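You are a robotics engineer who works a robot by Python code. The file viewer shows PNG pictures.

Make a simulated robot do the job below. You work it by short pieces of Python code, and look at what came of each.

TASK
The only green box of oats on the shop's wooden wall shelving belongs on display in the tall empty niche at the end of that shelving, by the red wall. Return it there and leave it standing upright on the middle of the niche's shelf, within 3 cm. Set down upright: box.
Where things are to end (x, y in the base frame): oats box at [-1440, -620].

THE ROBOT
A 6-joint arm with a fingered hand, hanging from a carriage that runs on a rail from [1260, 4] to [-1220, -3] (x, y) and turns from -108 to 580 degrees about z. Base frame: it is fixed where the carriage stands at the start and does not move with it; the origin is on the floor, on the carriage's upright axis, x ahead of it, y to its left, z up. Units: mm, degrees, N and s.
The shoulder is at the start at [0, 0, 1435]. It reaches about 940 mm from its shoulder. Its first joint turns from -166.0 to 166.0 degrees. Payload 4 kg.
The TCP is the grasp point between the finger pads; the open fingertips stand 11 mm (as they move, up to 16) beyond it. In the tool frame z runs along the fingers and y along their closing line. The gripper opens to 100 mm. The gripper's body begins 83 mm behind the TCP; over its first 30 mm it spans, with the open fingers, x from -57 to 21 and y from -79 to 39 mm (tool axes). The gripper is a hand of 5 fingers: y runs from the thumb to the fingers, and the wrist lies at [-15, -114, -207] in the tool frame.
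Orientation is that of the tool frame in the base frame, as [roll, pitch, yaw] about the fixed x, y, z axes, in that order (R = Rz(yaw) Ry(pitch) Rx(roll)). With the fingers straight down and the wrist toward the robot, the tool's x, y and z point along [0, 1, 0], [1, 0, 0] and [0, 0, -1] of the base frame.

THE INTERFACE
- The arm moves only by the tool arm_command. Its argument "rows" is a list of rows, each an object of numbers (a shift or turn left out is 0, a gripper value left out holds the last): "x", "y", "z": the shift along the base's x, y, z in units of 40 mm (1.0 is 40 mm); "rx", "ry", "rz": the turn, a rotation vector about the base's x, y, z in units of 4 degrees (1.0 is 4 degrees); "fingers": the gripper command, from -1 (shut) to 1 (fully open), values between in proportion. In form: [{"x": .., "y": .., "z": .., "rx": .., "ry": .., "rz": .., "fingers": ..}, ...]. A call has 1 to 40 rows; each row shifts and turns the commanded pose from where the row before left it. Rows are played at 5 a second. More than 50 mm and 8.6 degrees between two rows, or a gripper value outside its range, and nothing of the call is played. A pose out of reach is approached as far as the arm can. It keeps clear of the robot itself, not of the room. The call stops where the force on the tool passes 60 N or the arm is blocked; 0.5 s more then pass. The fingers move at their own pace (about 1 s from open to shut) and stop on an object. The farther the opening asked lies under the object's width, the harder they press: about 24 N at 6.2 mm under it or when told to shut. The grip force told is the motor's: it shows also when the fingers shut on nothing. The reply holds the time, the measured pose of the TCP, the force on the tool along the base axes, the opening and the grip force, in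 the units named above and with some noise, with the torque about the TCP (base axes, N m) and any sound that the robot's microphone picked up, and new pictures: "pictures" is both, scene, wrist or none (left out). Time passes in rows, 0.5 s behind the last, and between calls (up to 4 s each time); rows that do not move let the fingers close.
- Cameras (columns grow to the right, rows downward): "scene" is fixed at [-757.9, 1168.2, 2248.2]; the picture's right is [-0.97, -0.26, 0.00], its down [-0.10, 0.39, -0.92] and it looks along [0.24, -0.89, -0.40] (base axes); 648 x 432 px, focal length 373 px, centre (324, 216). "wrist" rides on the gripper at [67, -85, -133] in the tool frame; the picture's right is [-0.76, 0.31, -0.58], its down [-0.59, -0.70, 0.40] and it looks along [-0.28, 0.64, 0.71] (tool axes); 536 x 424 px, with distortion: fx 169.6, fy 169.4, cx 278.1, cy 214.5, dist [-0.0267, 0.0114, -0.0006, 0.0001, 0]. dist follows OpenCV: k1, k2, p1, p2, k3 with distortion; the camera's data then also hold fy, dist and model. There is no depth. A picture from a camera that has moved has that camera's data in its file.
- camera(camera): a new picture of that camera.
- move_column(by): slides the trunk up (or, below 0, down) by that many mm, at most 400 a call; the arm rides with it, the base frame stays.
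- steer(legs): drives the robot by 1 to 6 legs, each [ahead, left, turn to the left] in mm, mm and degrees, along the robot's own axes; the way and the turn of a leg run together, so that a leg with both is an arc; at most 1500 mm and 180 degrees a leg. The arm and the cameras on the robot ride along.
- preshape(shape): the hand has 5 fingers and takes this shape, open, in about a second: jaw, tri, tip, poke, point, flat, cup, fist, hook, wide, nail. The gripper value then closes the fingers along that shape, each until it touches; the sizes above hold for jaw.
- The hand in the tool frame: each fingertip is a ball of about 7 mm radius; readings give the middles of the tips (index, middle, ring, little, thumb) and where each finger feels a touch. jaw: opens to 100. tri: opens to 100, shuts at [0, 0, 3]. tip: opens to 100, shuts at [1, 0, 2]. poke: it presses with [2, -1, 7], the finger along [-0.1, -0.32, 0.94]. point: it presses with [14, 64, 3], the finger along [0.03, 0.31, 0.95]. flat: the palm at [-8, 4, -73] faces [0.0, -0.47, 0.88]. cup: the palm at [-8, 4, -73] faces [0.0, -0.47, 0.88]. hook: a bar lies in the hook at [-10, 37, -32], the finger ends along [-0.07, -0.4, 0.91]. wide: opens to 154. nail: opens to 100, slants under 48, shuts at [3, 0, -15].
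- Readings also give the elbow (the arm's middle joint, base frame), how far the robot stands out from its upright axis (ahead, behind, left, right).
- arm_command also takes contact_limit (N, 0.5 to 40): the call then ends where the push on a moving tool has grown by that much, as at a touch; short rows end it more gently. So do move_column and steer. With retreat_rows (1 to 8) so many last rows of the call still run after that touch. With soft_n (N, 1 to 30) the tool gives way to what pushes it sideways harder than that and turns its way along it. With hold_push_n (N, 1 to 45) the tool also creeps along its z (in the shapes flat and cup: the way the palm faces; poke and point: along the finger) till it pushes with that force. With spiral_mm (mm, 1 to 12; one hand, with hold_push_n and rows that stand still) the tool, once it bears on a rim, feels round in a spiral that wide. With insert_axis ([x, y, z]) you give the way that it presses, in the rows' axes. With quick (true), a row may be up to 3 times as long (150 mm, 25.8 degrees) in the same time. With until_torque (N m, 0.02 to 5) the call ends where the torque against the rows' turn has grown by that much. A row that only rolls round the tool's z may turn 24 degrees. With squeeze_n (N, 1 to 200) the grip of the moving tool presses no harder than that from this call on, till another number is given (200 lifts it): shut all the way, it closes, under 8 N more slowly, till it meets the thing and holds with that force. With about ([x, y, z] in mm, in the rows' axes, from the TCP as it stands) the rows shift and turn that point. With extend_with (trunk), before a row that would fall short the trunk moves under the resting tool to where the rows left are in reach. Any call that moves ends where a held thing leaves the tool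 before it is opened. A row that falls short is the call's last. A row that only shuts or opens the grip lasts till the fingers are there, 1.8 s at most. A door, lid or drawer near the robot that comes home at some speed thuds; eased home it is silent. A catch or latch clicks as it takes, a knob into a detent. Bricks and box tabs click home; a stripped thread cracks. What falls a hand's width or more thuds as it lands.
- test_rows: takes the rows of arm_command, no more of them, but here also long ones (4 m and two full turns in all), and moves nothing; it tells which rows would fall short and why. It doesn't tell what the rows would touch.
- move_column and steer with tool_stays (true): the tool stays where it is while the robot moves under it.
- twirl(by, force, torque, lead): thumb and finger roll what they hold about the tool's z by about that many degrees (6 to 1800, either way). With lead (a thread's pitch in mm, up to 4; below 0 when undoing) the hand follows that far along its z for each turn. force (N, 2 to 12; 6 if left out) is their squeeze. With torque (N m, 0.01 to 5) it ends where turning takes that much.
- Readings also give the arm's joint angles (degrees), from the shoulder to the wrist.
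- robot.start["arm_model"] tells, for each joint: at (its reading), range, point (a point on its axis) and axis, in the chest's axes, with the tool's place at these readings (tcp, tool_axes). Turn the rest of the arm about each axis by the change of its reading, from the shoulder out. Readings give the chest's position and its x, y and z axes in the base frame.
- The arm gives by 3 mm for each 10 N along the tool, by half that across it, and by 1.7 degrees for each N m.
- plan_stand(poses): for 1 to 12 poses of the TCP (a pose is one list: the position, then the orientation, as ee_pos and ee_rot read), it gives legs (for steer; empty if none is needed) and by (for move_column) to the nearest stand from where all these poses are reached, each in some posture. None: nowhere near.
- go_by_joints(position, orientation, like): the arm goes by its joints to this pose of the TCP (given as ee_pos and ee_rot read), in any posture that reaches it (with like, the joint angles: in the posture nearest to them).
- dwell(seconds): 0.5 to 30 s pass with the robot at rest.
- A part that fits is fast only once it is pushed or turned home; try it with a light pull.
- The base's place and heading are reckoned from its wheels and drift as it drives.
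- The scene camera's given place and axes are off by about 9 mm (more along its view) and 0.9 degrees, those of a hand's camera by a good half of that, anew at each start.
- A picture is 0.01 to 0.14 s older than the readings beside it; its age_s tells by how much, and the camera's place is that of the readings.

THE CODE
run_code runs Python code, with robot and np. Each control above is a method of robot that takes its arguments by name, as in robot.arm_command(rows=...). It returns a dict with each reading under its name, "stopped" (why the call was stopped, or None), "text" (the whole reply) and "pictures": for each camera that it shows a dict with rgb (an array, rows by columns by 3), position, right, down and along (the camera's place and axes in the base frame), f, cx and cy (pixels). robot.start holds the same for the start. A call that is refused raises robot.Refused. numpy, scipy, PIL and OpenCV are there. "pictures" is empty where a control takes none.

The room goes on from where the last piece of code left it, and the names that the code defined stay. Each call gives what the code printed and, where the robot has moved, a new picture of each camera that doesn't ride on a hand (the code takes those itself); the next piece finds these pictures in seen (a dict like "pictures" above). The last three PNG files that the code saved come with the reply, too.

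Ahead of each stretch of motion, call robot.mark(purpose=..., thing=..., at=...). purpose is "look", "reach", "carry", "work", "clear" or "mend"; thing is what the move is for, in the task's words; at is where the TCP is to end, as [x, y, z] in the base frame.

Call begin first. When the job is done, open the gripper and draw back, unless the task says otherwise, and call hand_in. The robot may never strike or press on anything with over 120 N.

Request:
begin()

```text
The code runs in /workdir/runs/start0.
time: 0.0
ee_pos: [518.2, 1.1, 980.8]
ee_rot: [179.8, 0.0, 90.0]
force: [-0.7, -0.2, -0.4]
torque: [-0.05, 0.0, 0.0]
gripper_width: 99.6
grip_force: 0.1
shape: jaw
fingertips: [[5.7, 55.3, 0.2], [-10.6, 57.5, 3.4], [-27.8, 57.0, -0.2], [-42.6, 52.4, -21.5], [0.1, -57.5, 4.0]]
joint angles: [5.4, 9.4, 0.0, 107.6, -18.2, -79.7, 13.6]
elbow: [96.9, -7.0, 1073.2]
trunk travel left (down, up): [-387.0, 213.0]
robot x, y, heading: [-3.4, -1.7, 0.0]
stands out: [589.0, 94.0, 94.0, 116.0]
chest position: [-0.6, -0.7, 1435.5]
chest axes: [[1.0, 0.0, 0.0], [0.0, 1.0, 0.0], [0.0, 0.0, 1.0]]
at 0 s; pictures: scene
```

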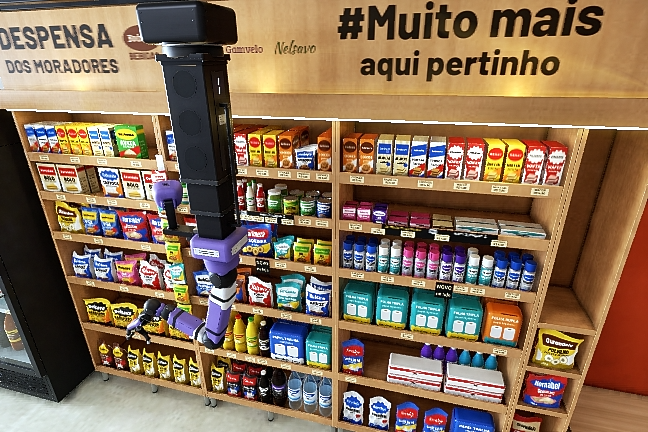

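```python
import numpy as np, cv2, pprint
from PIL import Image
s=robot.start
print(s.keys())
for k,v in s.items():
    if k not in('pictures',): print(k, v)
for n,p in s['pictures'].items():
    print(n,{k:(v if k!='rgb' else v.shape) for k,v in p.items()})
w=robot.camera(camera='wrist')
pw=w['pictures']['wrist']
print({k:(v if k!='rgb' else v.shape) for k,v in pw.items()})
sc=s['pictures']['scene']
Image.fromarray(sc['rgb']).resize((1944,1296),Image.LANCZOS).save('scene_big.png')
Image.fromarray(pw['rgb']).resize((1072,848),Image.LANCZOS).save('wrist0.png')
Image.fromarray(sc['rgb'][100:200,70:200]).resize((1300,1000),Image.BICUBIC).save('crop.png')
```

```text
dict_keys(['stopped', 'text', 'time', 'ee_pos', 'ee_rot', 'force', 'torque', 'gripper_width', 'grip_force', 'shape', 'fingertips', 'joint angles', 'elbow', 'trunk travel left (down, up)', 'robot x, y, heading', 'stands out', 'chest position', 'chest axes', 'pictures', 'arm_model'])
stopped None
text time: 0.0
ee_pos: [518.2, 1.1, 980.8]
ee_rot: [179.8, 0.0, 90.0]
force: [-0.7, -0.2, -0.4]
torque: [-0.05, 0.0, 0.0]
gripper_width: 99.6
grip_force: 0.1
shape: jaw
fingertips: [[5.7, 55.3, 0.2], [-10.6, 57.5, 3.4], [-27.8, 57.0, -0.2], [-42.6, 52.4, -21.5], [0.1, -57.5, 4.0]]
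joint angles: [5.4, 9.4, 0.0, 107.6, -18.2, -79.7, 13.6]
elbow: [96.9, -7.0, 1073.2]
trunk travel left (down, up): [-387.0, 213.0]
robot x, y, heading: [-3.4, -1.7, 0.0]
stands out: [589.0, 94.0, 94.0, 116.0]
chest position: [-0.6, -0.7, 1435.5]
chest axes: [[1.0, 0.0, 0.0], [0.0, 1.0, 0.0], [0.0, 0.0, 1.0]]
time 0.0
ee_pos [518.2, 1.1, 980.8]
ee_rot [179.8, 0.0, 90.0]
force [-0.7, -0.2, -0.4]
torque [-0.05, 0.0, 0.0]
gripper_width 99.6
grip_force 0.1
shape jaw
fingertips [[5.7, 55.3, 0.2], [-10.6, 57.5, 3.4], [-27.8, 57.0, -0.2], [-42.6, 52.4, -21.5], [0.1, -57.5, 4.0]]
joint angles [5.4, 9.4, 0.0, 107.6, -18.2, -79.7, 13.6]
elbow [96.9, -7.0, 1073.2]
trunk travel left (down, up) [-387.0, 213.0]
robot x, y, heading [-3.4, -1.7, 0.0]
stands out [589.0, 94.0, 94.0, 116.0]
chest position [-0.6, -0.7, 1435.5]
chest axes [[1.0, 0.0, 0.0], [0.0, 1.0, 0.0], [0.0, 0.0, 1.0]]
arm_model {'at': [5.37, 9.43, 0.0, 107.63, -18.17, -79.68, 13.6], 'range': [[-164.0, 164.0], [-66.0, 124.0], [0.0, 0.0], [2.0, 147.0], [-84.0, 84.0], [-115.0, 115.0], [-172.0, 172.0]], 'point': [[0.0, 0.0, 102.8], [0.0, 0.0, 0.0], [18.2, -1.7, -109.8], [97.4, -9.2, -360.0], [335.7, -31.6, -279.8], [403.8, -13.5, -246.0], [445.9, -13.5, -301.9]], 'axis': [[0.0, 0.0, -1.0], [-0.0936, -0.9956, 0.0], [0.0, 0.0, 0.0], [-0.0936, -0.9956, 0.0], [0.4529, -0.0426, -0.8905], [0.1876, -0.972, 0.1419], [0.6017, -0.0005, -0.7987]], 'slides': [False, False, False, False, False, False, False], 'tcp': [518.0, 1.4, -453.0], 'tool_axes': [[0.0002, 1.0, -0.0005], [1.0, -0.0002, -0.0001], [-0.0001, -0.0005, -1.0]]}
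scene {'position': array([-757.9, 1168.2, 2248.2]), 'right': array([-0.9659, -0.259 ,  0.    ]), 'down': array([-0.1035,  0.3861, -0.9166]), 'along': array([ 0.2374, -0.8853, -0.3998]), 'f': 373.1, 'cx': 324.0, 'cy': 216.0, 'age_s': 0.027, 'rgb': (432, 648, 3)}
wrist {'position': array([ 432.9,   69.7, 1115.3]), 'right': array([ 0.3062, -0.757 ,  0.5774]), 'down': array([-0.7034, -0.5886, -0.3986]), 'along': array([ 0.6415, -0.284 , -0.7126]), 'f': 169.6, 'cx': 278.1, 'cy': 214.5, 'fy': 169.4, 'dist': array([-0.0267,  0.0114, -0.0006,  0.0001,  0.    ]), 'model': 'radial', 'age_s': 0.042, 'rgb': (424, 536, 3)}
{'position': array([ 432.9,   69.7, 1115.3]), 'right': array([ 0.3062, -0.757 ,  0.5774]), 'down': array([-0.7034, -0.5886, -0.3986]), 'along': array([ 0.6415, -0.284 , -0.7126]), 'f': 169.6, 'cx': 278.1, 'cy': 214.5, 'fy': 169.4, 'dist': array([-0.0267,  0.0114, -0.0006,  0.0001,  0.    ]), 'model': 'radial', 'age_s': 0.042, 'rgb': (424, 536, 3)}
at 0 s; pictures: scene_big.png, wrist0.png, crop.png
```

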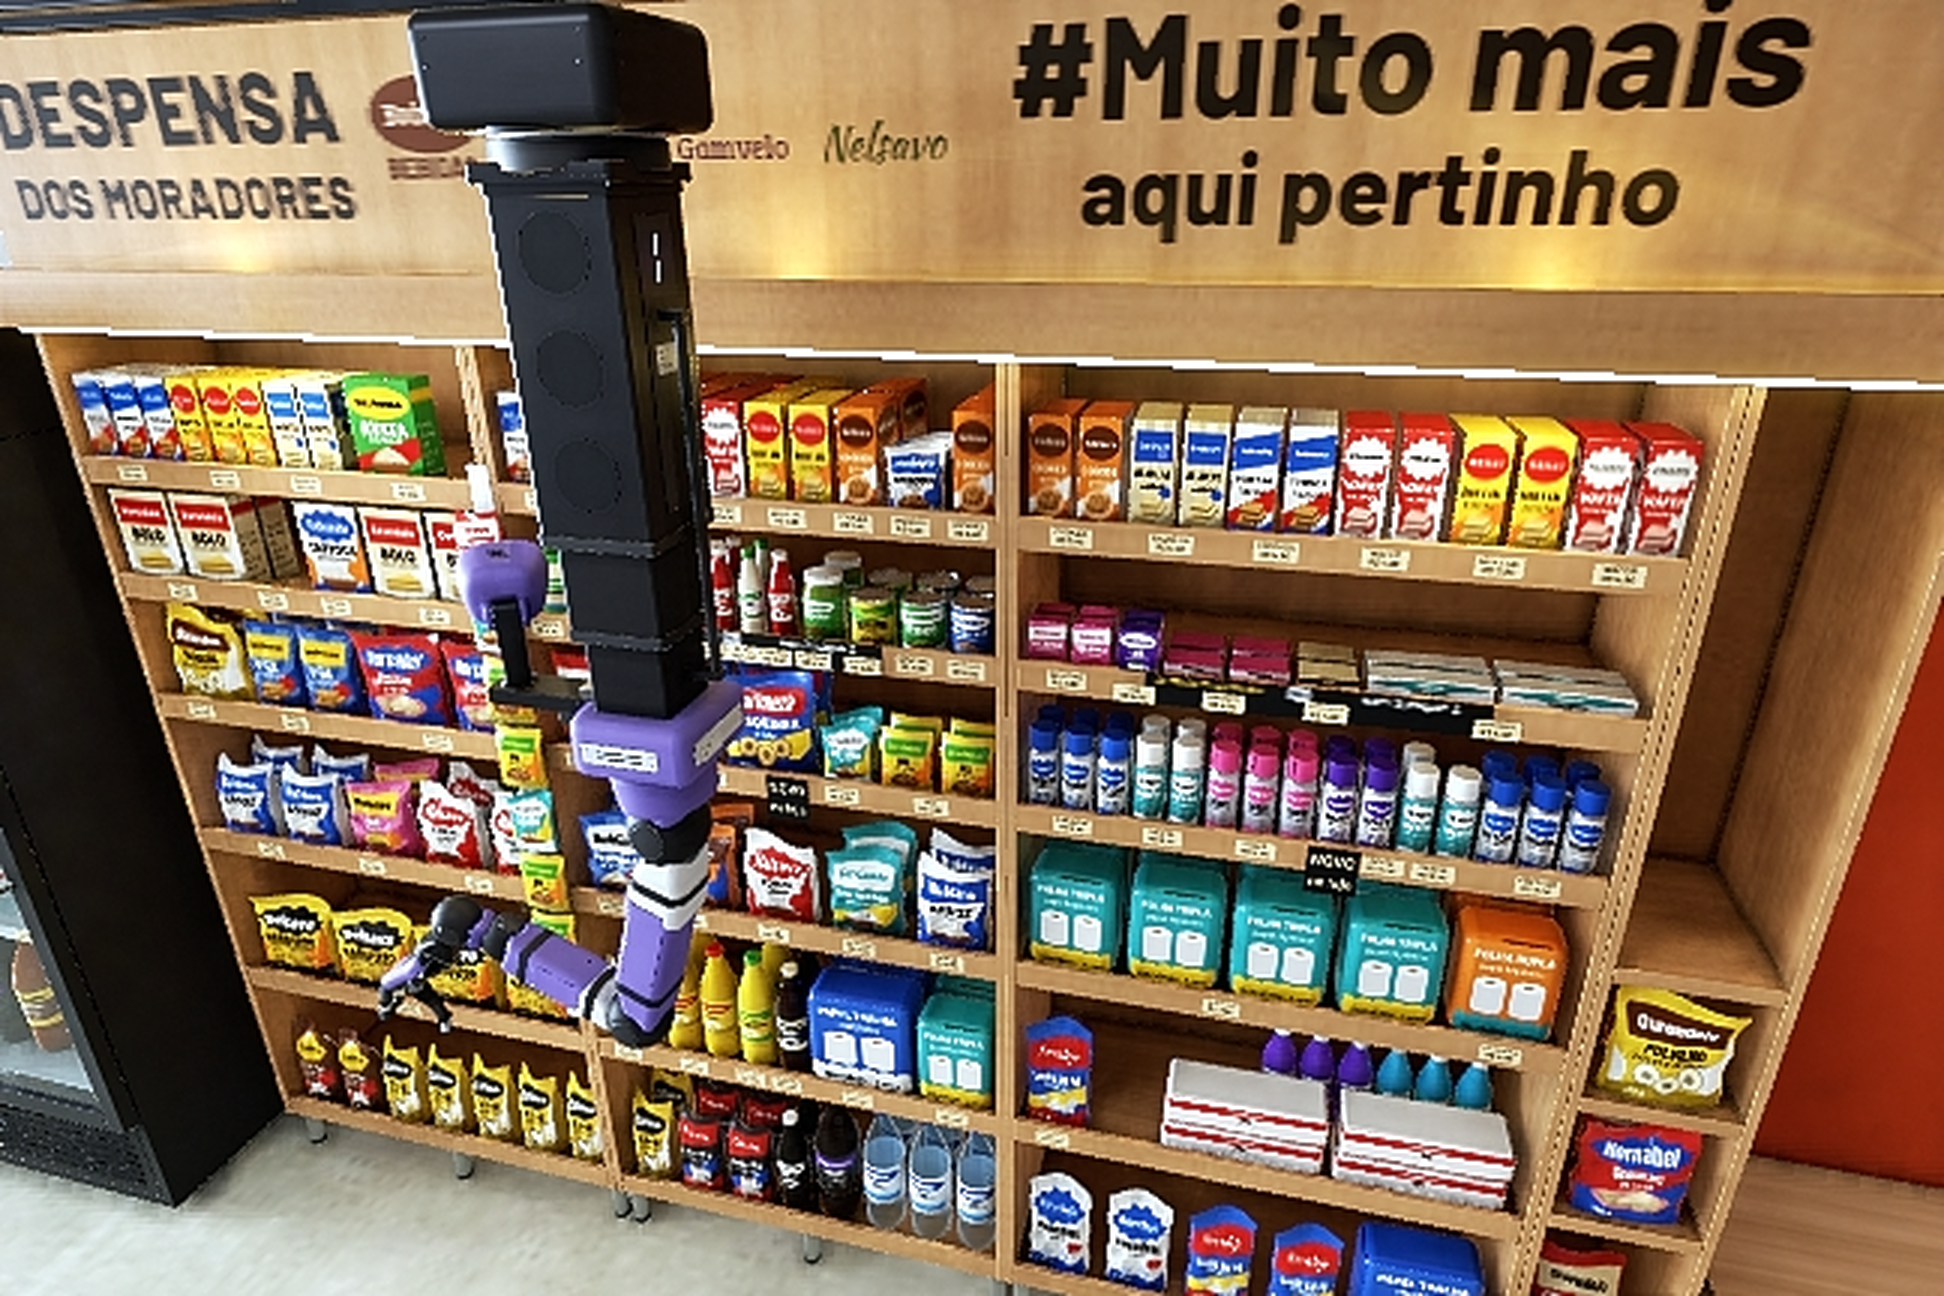

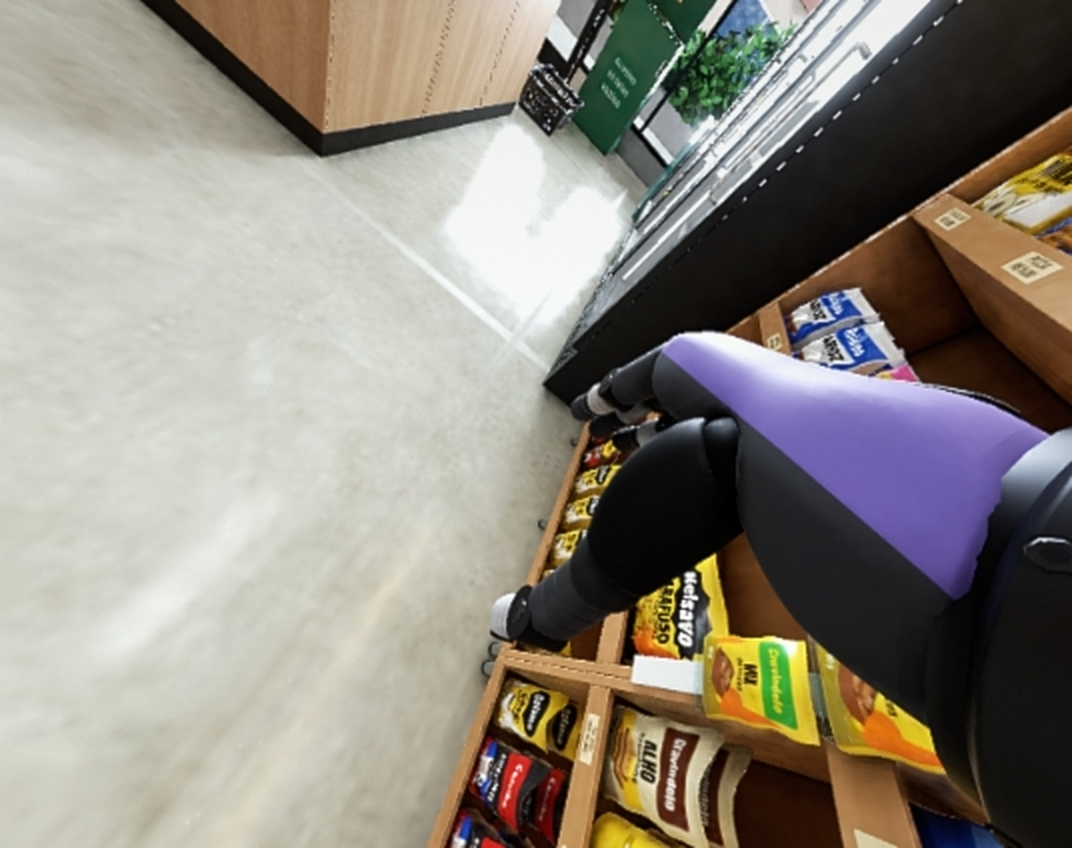

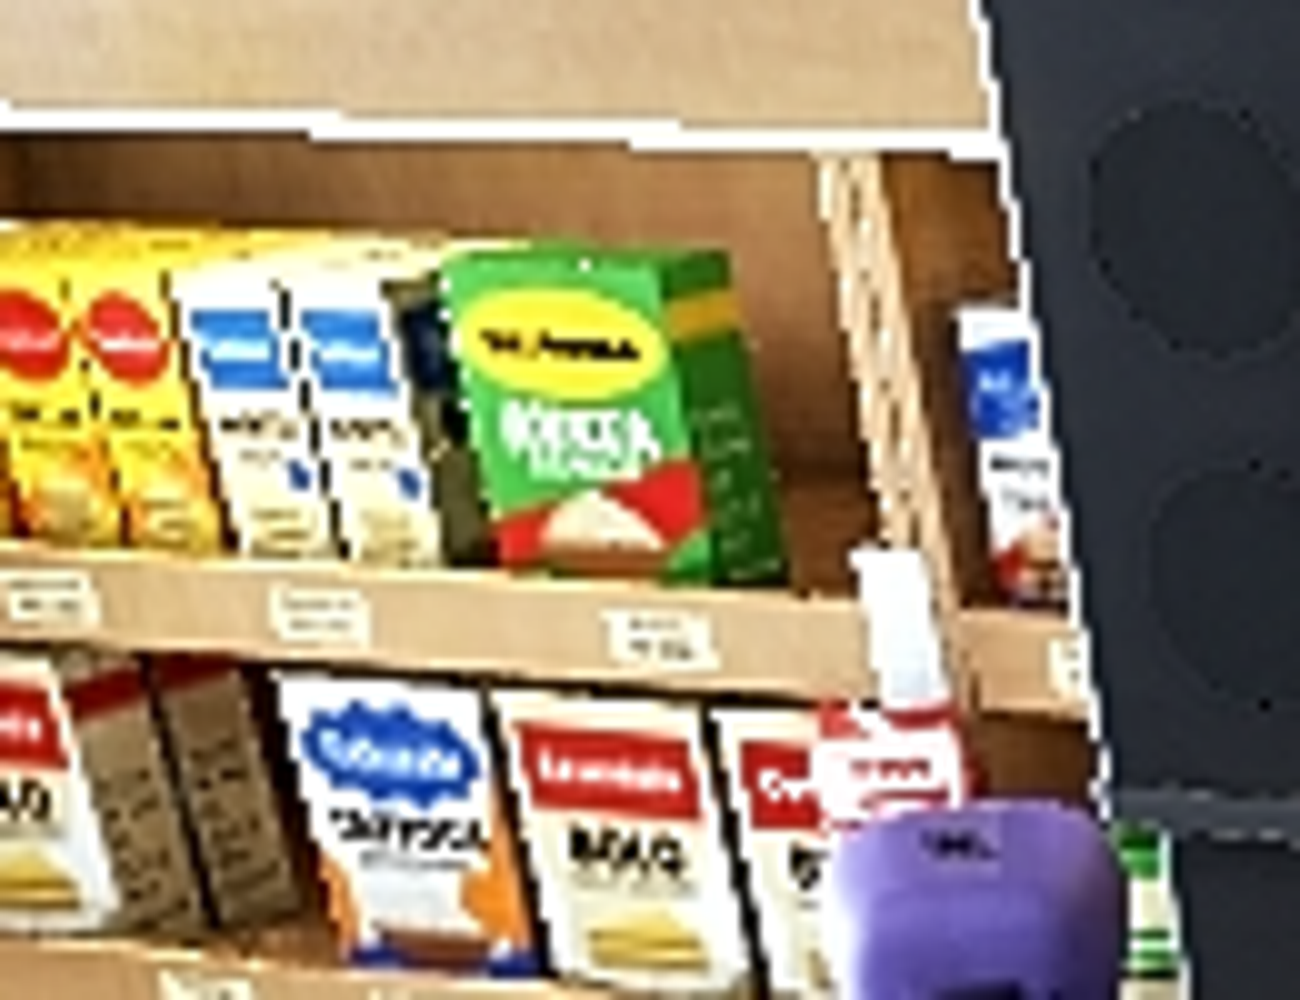

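```python
from scipy.spatial.transform import Rotation as Rot
def ray(p,u,v):
    if 'dist' in p:
        K=np.array([[p['f'],0,p['cx']],[0,p['fy'],p['cy']],[0,0,1]])
        xy=cv2.undistortPointsIter(np.array([[[u,v]]],float),K,np.array(p['dist']),None,None,(cv2.TERM_CRITERIA_COUNT|cv2.TERM_CRITERIA_EPS,100,1e-9))[0,0]
    else:
        xy=np.array([(u-p['cx'])/p['f'],(v-p['cy'])/p['f']])
    d=p['right']*xy[0]+p['down']*xy[1]+p['along']
    return np.array(p['position'],float),d/np.linalg.norm(d)
def hit(p,u,v,ax,val):
    o,d=ray(p,u,v); t=(val-o[ax])/d[ax]; return o+t*d
def proj(p,X):
    X=np.atleast_2d(np.array(X,float))-p['position']
    c=np.stack([X@p['right'],X@p['down'],X@p['along']],1)
    x=c[:,0]/c[:,2]; y=c[:,1]/c[:,2]
    if 'dist' in p:
        k1,k2,p1,p2,k3=p['dist']; r2=x*x+y*y; k=1+k1*r2+k2*r2**2+k3*r2**3
        x,y=x*k+2*p1*x*y+p2*(r2+2*x*x), y*k+p1*(r2+2*y*y)+2*p2*x*y
        return np.stack([p['f']*x+p['cx'],p['fy']*y+p['cy']],1)
    return np.stack([p['f']*x+p['cx'],p['f']*y+p['cy']],1)
def tri(*obs):
    A=np.zeros((3,3));b=np.zeros(3);rs=[]
    for p,u,v in obs:
        o,d=ray(p,u,v);M=np.eye(3)-np.outer(d,d);A+=M;b+=M@o;rs.append((o,M))
    X=np.linalg.solve(A,b)
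    return X,[round(float(np.linalg.norm(M@(X-o))),1) for o,M in rs]
def avg(cam,n=8):
    ps=[robot.camera(camera=cam)['pictures'][cam] for i in range(n)]
    p=dict(ps[-1]); p['rgb']=np.mean([q['rgb'].astype(float) for q in ps],0).round().astype(np.uint8)
    for k in('position','right','down','along'): p[k]=np.mean([q[k] for q in ps],0)
    return p
def crop(p,x0,y0,x1,y1,k,name,pts=None,grid=10,lines=None):
    im=cv2.resize(p['rgb'][y0:y1,x0:x1],None,fx=k,fy=k,interpolation=cv2.INTER_CUBIC).copy()
    f=lambda u,v:(int(round((u-x0+.5)*k)),int(round((v-y0+.5)*k)))
    if grid:
        for u in range((x0//grid+1)*grid,x1,grid):
            a=f(u,y0); cv2.line(im,(a[0],0),(a[0],12),(0,255,255),1); cv2.putText(im,str(u),(a[0]-12,26),0,0.45,(0,255,255),1)
        for v in range((y0//grid+1)*grid,y1,grid):
            a=f(x0,v); cv2.line(im,(0,a[1]),(12,a[1]),(0,255,255),1); cv2.putText(im,str(v),(14,a[1]+4),0,0.45,(0,255,255),1)
    if pts is not None:
        for u,v in pts: cv2.circle(im,f(u,v),4,(255,0,255),1)
    if lines is not None:
        for a,b in lines: cv2.line(im,f(*a),f(*b),(255,0,255),1)
    Image.fromarray(im).save(name)
S0=avg('scene'); W0=avg('wrist')
crop(S0,500,240,648,432,7,'a.png')
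crop(S0,90,105,180,180,14,'b.png')
crop(W0,200,80,536,424,4,'c.png',grid=20)
for name,(u,v) in dict(nicheFL=(538.5,323.5),nicheFR=(595,331),nicheBR=(572,288),boxTL=(114,126),boxTR=(136,127),boxTRB=(142.5,125),lipbox=(141,158.3),foot=(207,405)).items():
    print(name,[hit(S0,u,v,1,y).round() for y in(-450,-480,-520,-760)])
print(hit(S0,207,405,2,0),hit(S0,105,380,2,0),hit(S0,270,420,2,0))
```

```text
nicheFL [array([-1368.,  -450.,  1084.]), array([-1379.,  -480.,  1063.]), array([-1394.,  -520.,  1034.]), array([-1484.,  -760.,   861.])]
nicheFR [array([-1599.,  -450.,  1091.]), array([-1615.,  -480.,  1070.]), array([-1635.,  -520.,  1041.]), array([-1760.,  -760.,   870.])]
nicheBR [array([-1457.,  -450.,  1299.]), array([-1470.,  -480.,  1281.]), array([-1487.,  -520.,  1258.]), array([-1591.,  -760.,  1117.])]
boxTL [array([ 809., -450., 1901.]), array([ 838., -480., 1894.]), array([ 876., -520., 1886.]), array([1109., -760., 1834.])]
boxTR [array([ 673., -450., 1902.]), array([ 699., -480., 1896.]), array([ 735., -520., 1887.]), array([ 947., -760., 1836.])]
boxTRB [array([ 631., -450., 1914.]), array([ 657., -480., 1908.]), array([ 691., -520., 1900.]), array([ 897., -760., 1850.])]
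lipbox [array([ 681., -450., 1738.]), array([ 707., -480., 1728.]), array([ 743., -520., 1716.]), array([ 956., -760., 1640.])]
foot [array([ 540., -450.,  -50.]), array([ 564., -480.,  -92.]), array([ 596., -520., -149.]), array([ 788., -760., -490.])]
[ 511.39278981 -414.93706025    0.        ] [1367.52045064 -410.21362424    0.        ] [  42.11480768 -420.57998042    0.        ]
at 0 s; pictures: a.png, b.png, c.png
```

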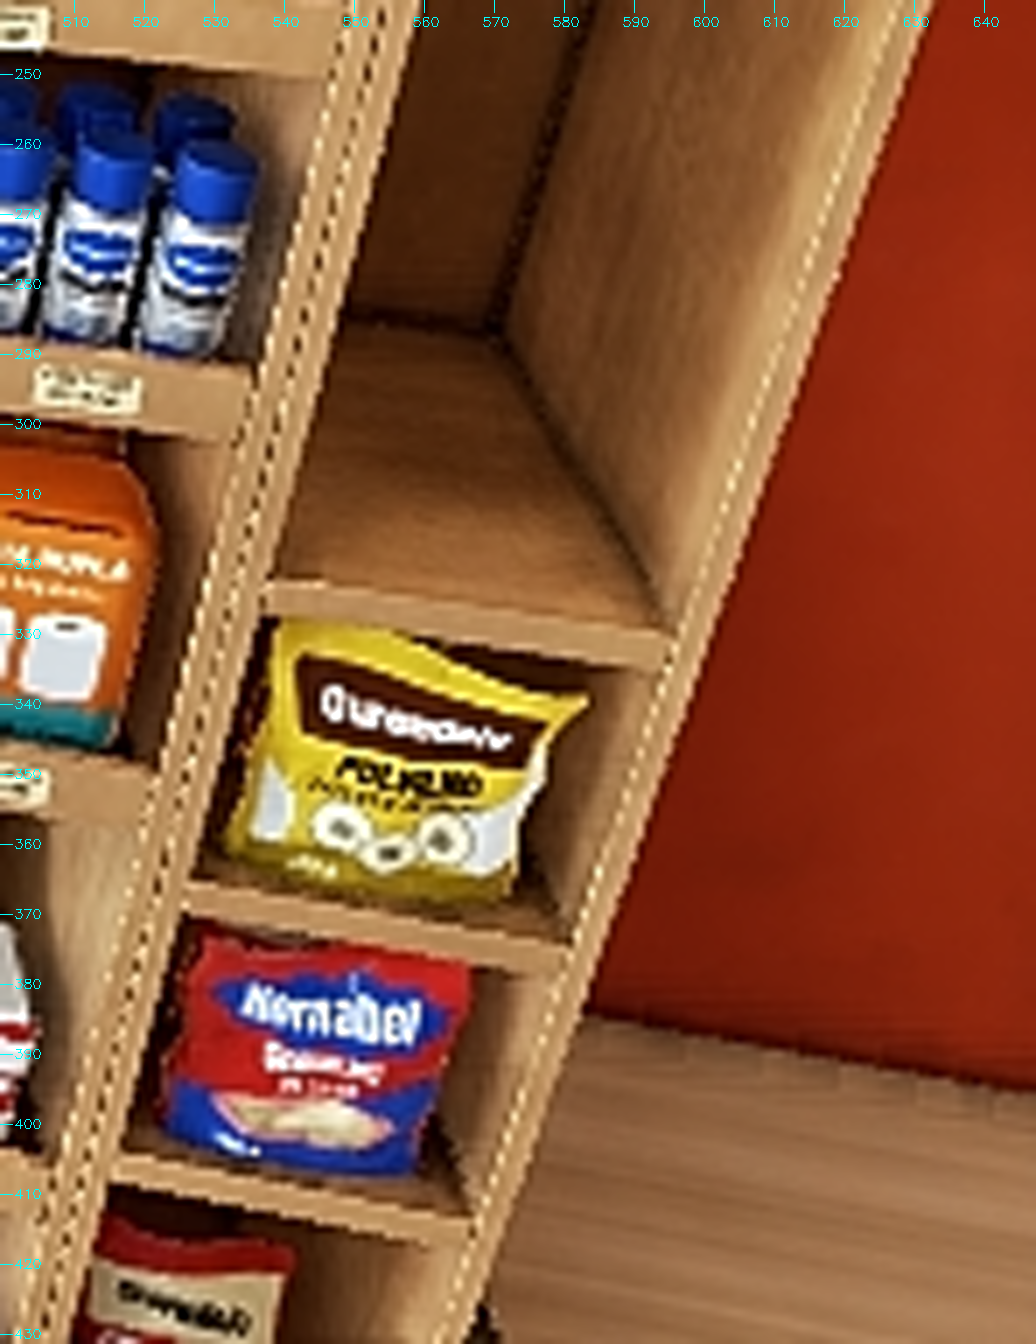

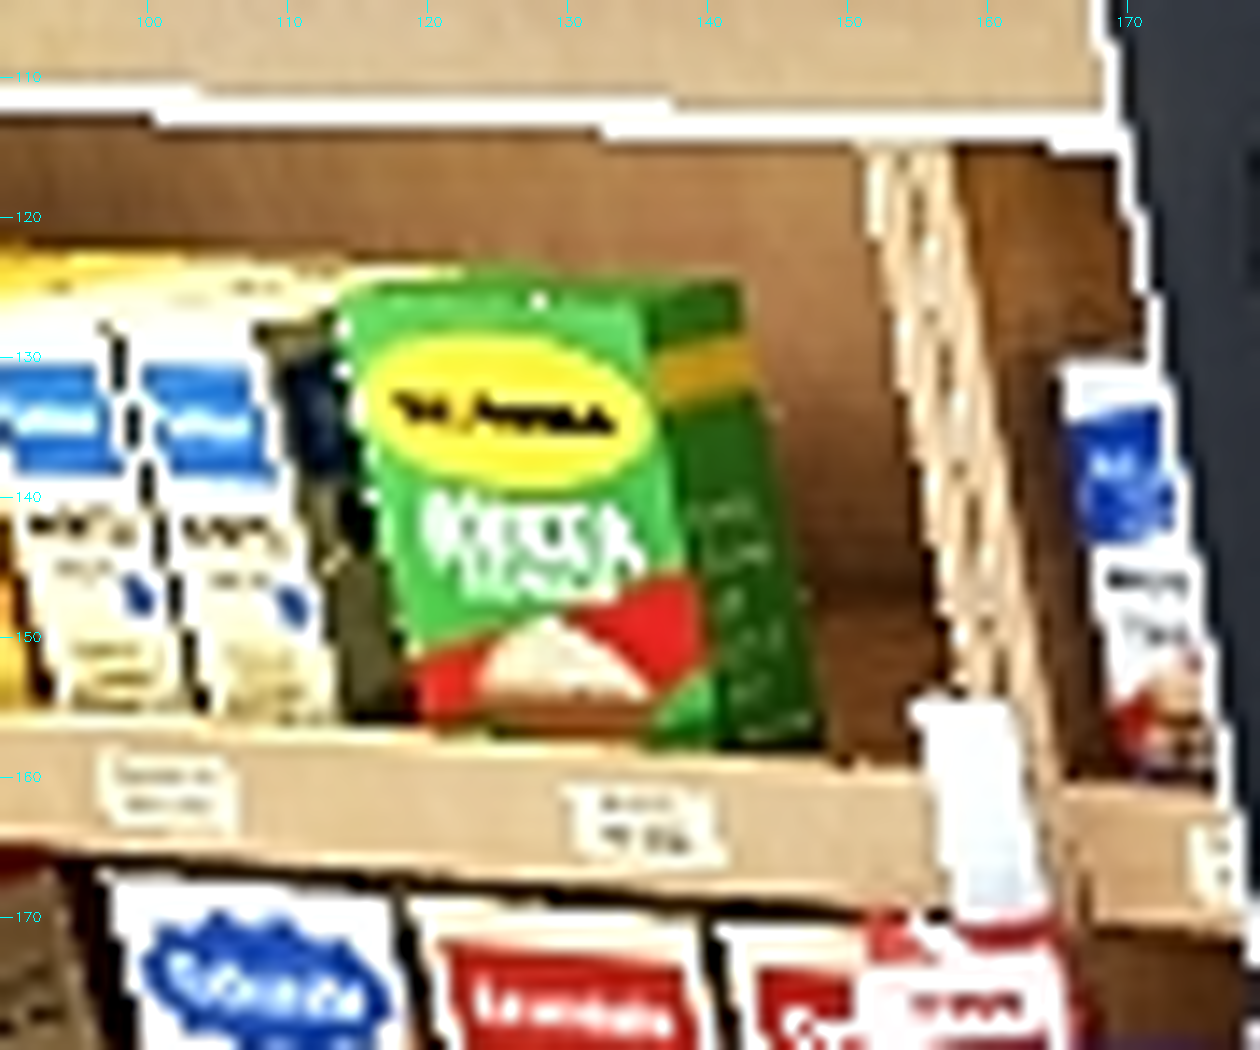

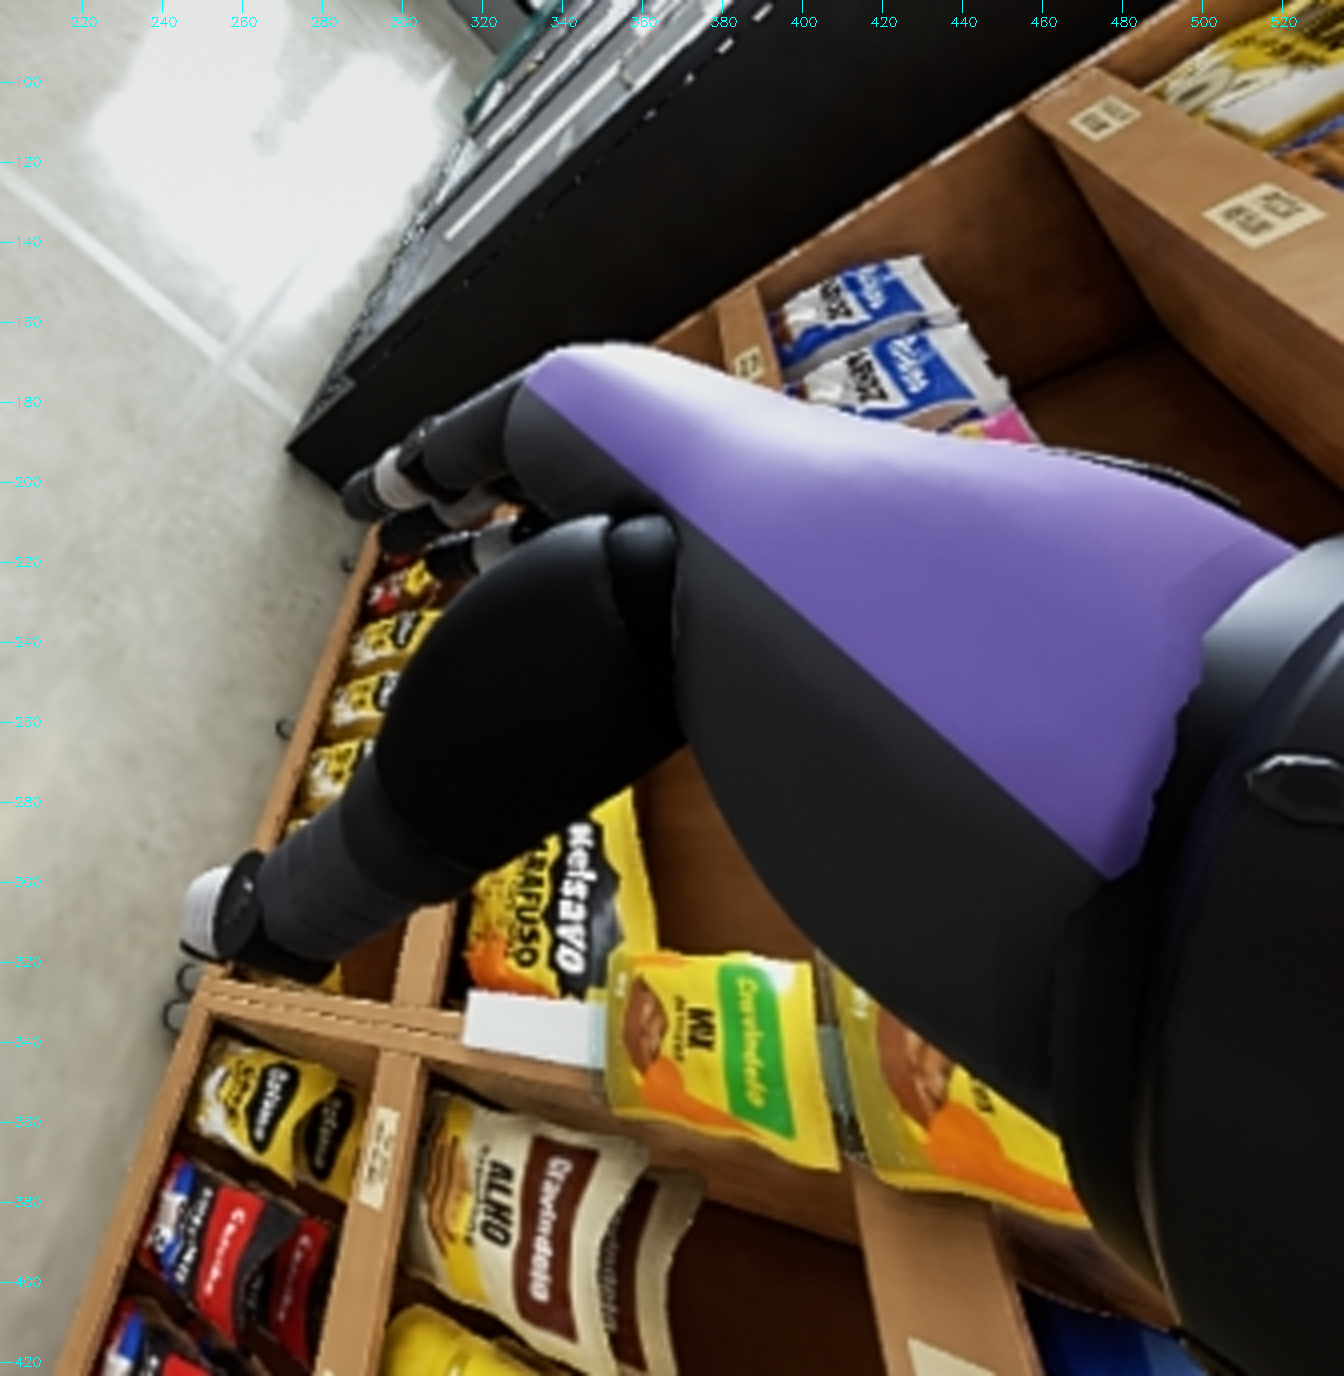

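```python
crop(S0,20,190,230,420,6,'a.png')
pairs=[((475.5,109),(66.6,236.3)),((456,107),(54.3,238)),((474,96),(53,229.6)),((243,333),(207,405)),((271,191),(58,402)),((285.5,221),(104.5,379)),((270,262),(154,391)),((386,171),(90,283)),((294,369),(229,351))]
for a,b in pairs: print(a,b,tri((W0,*a),(S0,*b)))
def pose(r): return np.array(r['ee_pos'],float),Rot.from_euler('xyz',r['ee_rot'],degrees=True)
P,R=pose(s)
tips=P+R.apply(np.array(s['fingertips']))
print(proj(S0,tips),proj(W0,tips))
crop(S0,110,280,230,360,10,'b.png',pts=proj(S0,tips))
```

```text
(475.5, 109) (66.6, 236.3) (array([1261.76095538, -383.2881149 , 1237.10792504]), [8.1, 8.1])
(456, 107) (54.3, 238) (array([1361.88295754, -384.29456112, 1214.1791254 ]), [10.7, 10.7])
(474, 96) (53, 229.6) (array([1368.54343412, -393.3056966 , 1263.78758944]), [7.1, 7.1])
(243, 333) (207, 405) (array([ 522.06505993, -459.87004919,  -25.59003704]), [24.1, 24.1])
(271, 191) (58, 402) (array([1639.50230218, -215.85634678,  -58.3564071 ]), [30.4, 30.4])
(285.5, 221) (104.5, 379) (array([1602.78425744, -572.13488332, -215.42201449]), [14.6, 14.6])
(270, 262) (154, 391) (array([1100.18587723, -568.19877924, -205.82860313]), [3.4, 3.4])
(386, 171) (90, 283) (array([1144.43859691, -350.6781847 ,  946.68057364]), [9.6, 9.6])
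(294, 369) (229, 351) (array([ 448.17843357, -670.94296186,  270.20907988]), [0.9, 0.9])
[[125.4139767  332.00118633]
 [127.55709404 330.27419919]
 [129.96638823 327.48280707]
 [131.97800708 322.37837329]
 [145.72549458 335.99893568]] [[288.91415089 207.6371924 ]
 [297.41342047 215.33684008]
 [309.03976208 222.47598411]
 [329.78254923 225.97877632]
 [253.74932564 308.29973954]]
at 0 s; pictures: a.png, b.png
```

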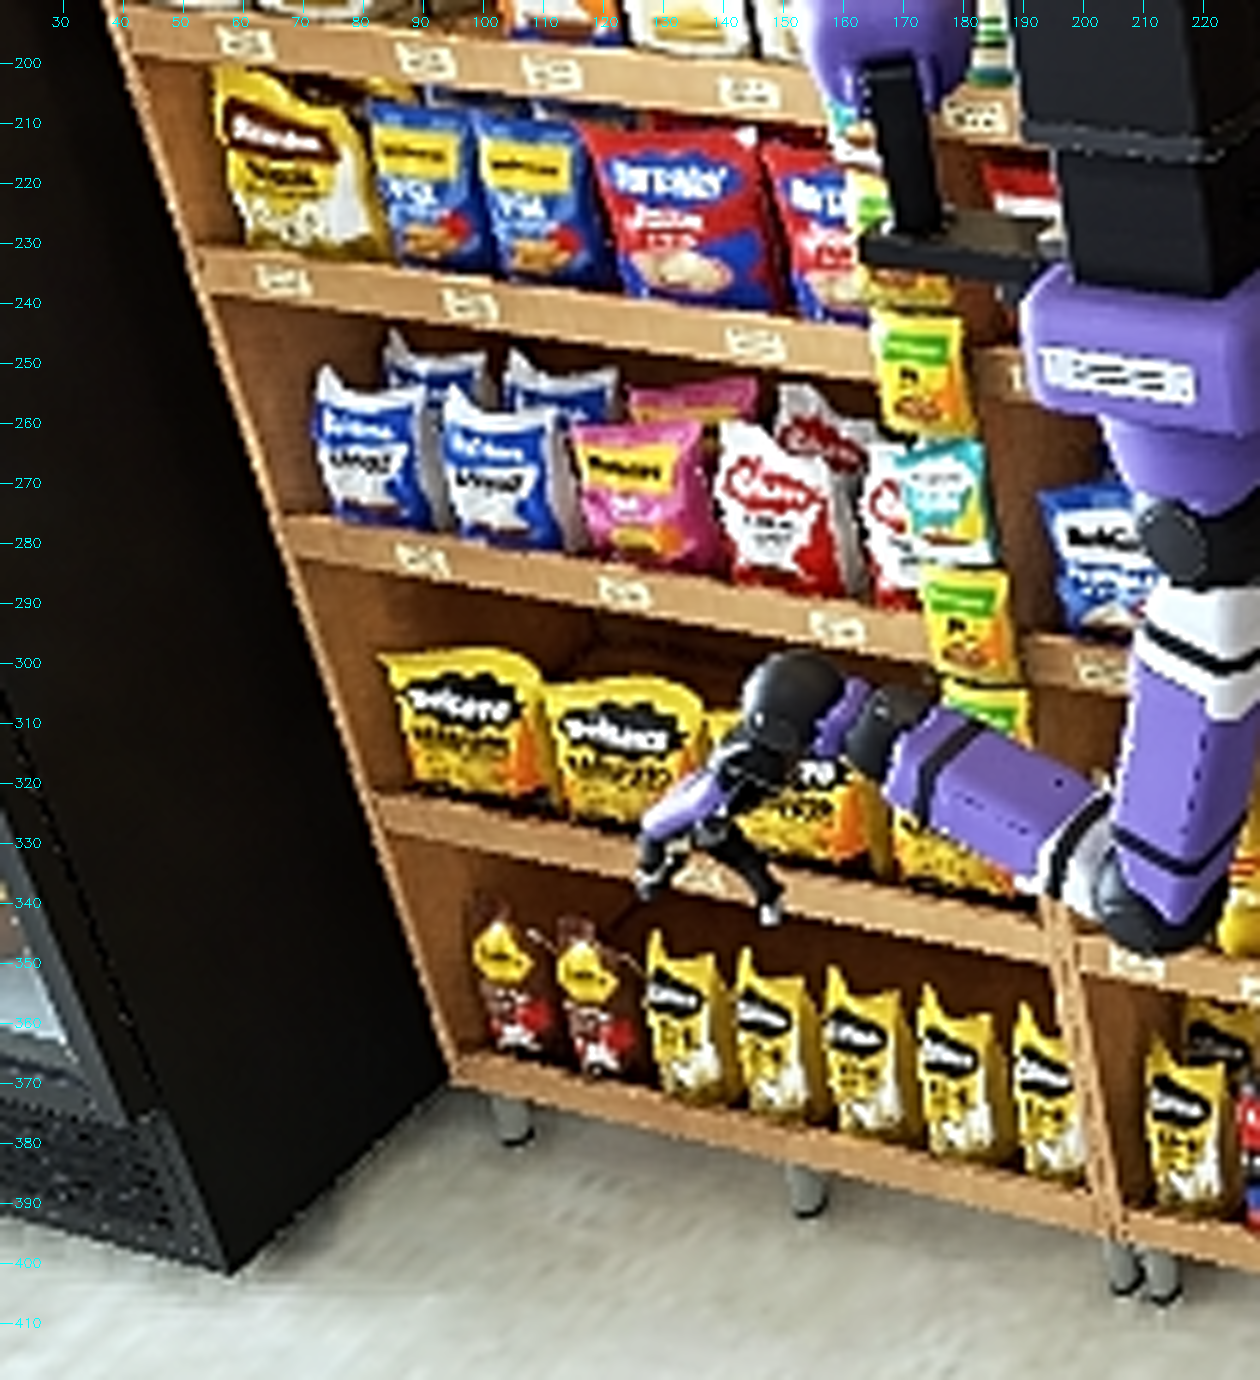

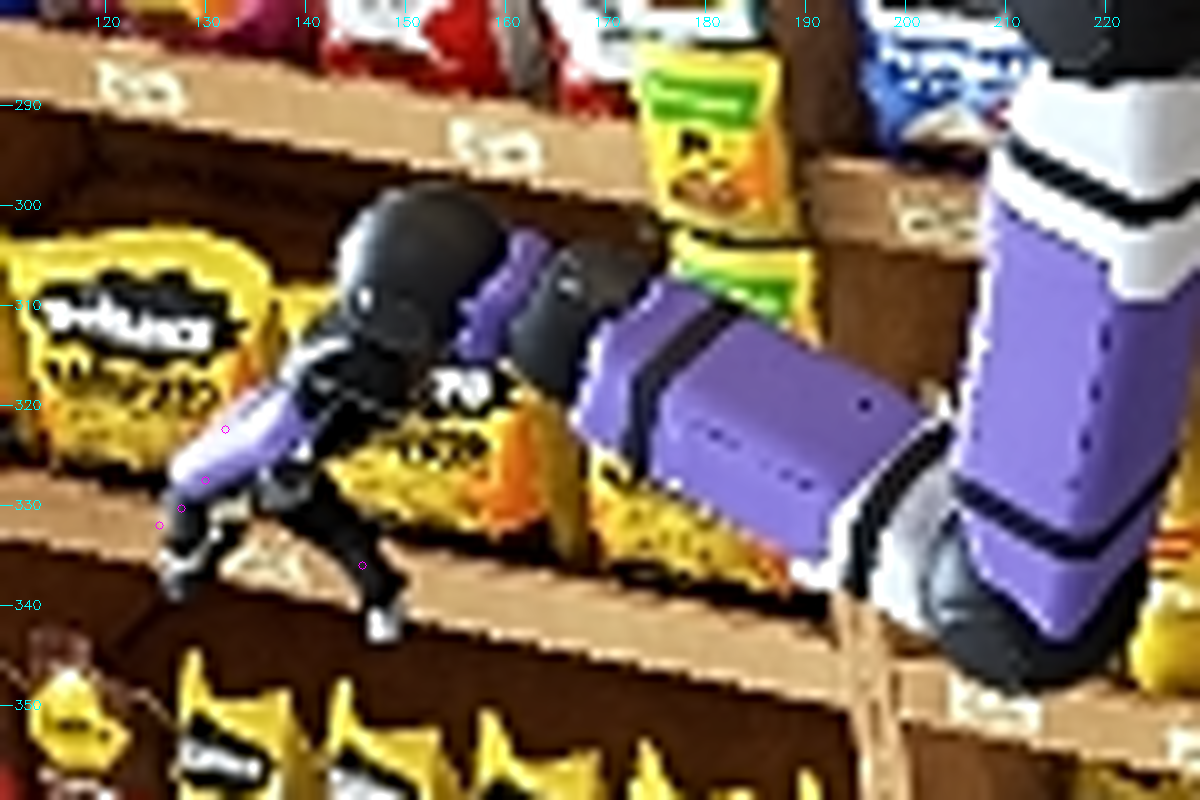

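```python
crop(S0,0,95,200,235,8,'a.png')
crop(S0,440,110,648,300,7,'b.png')
crop(S0,280,110,400,432,5,'c.png')
```

```text
at 0 s; pictures: a.png, b.png, c.png
```

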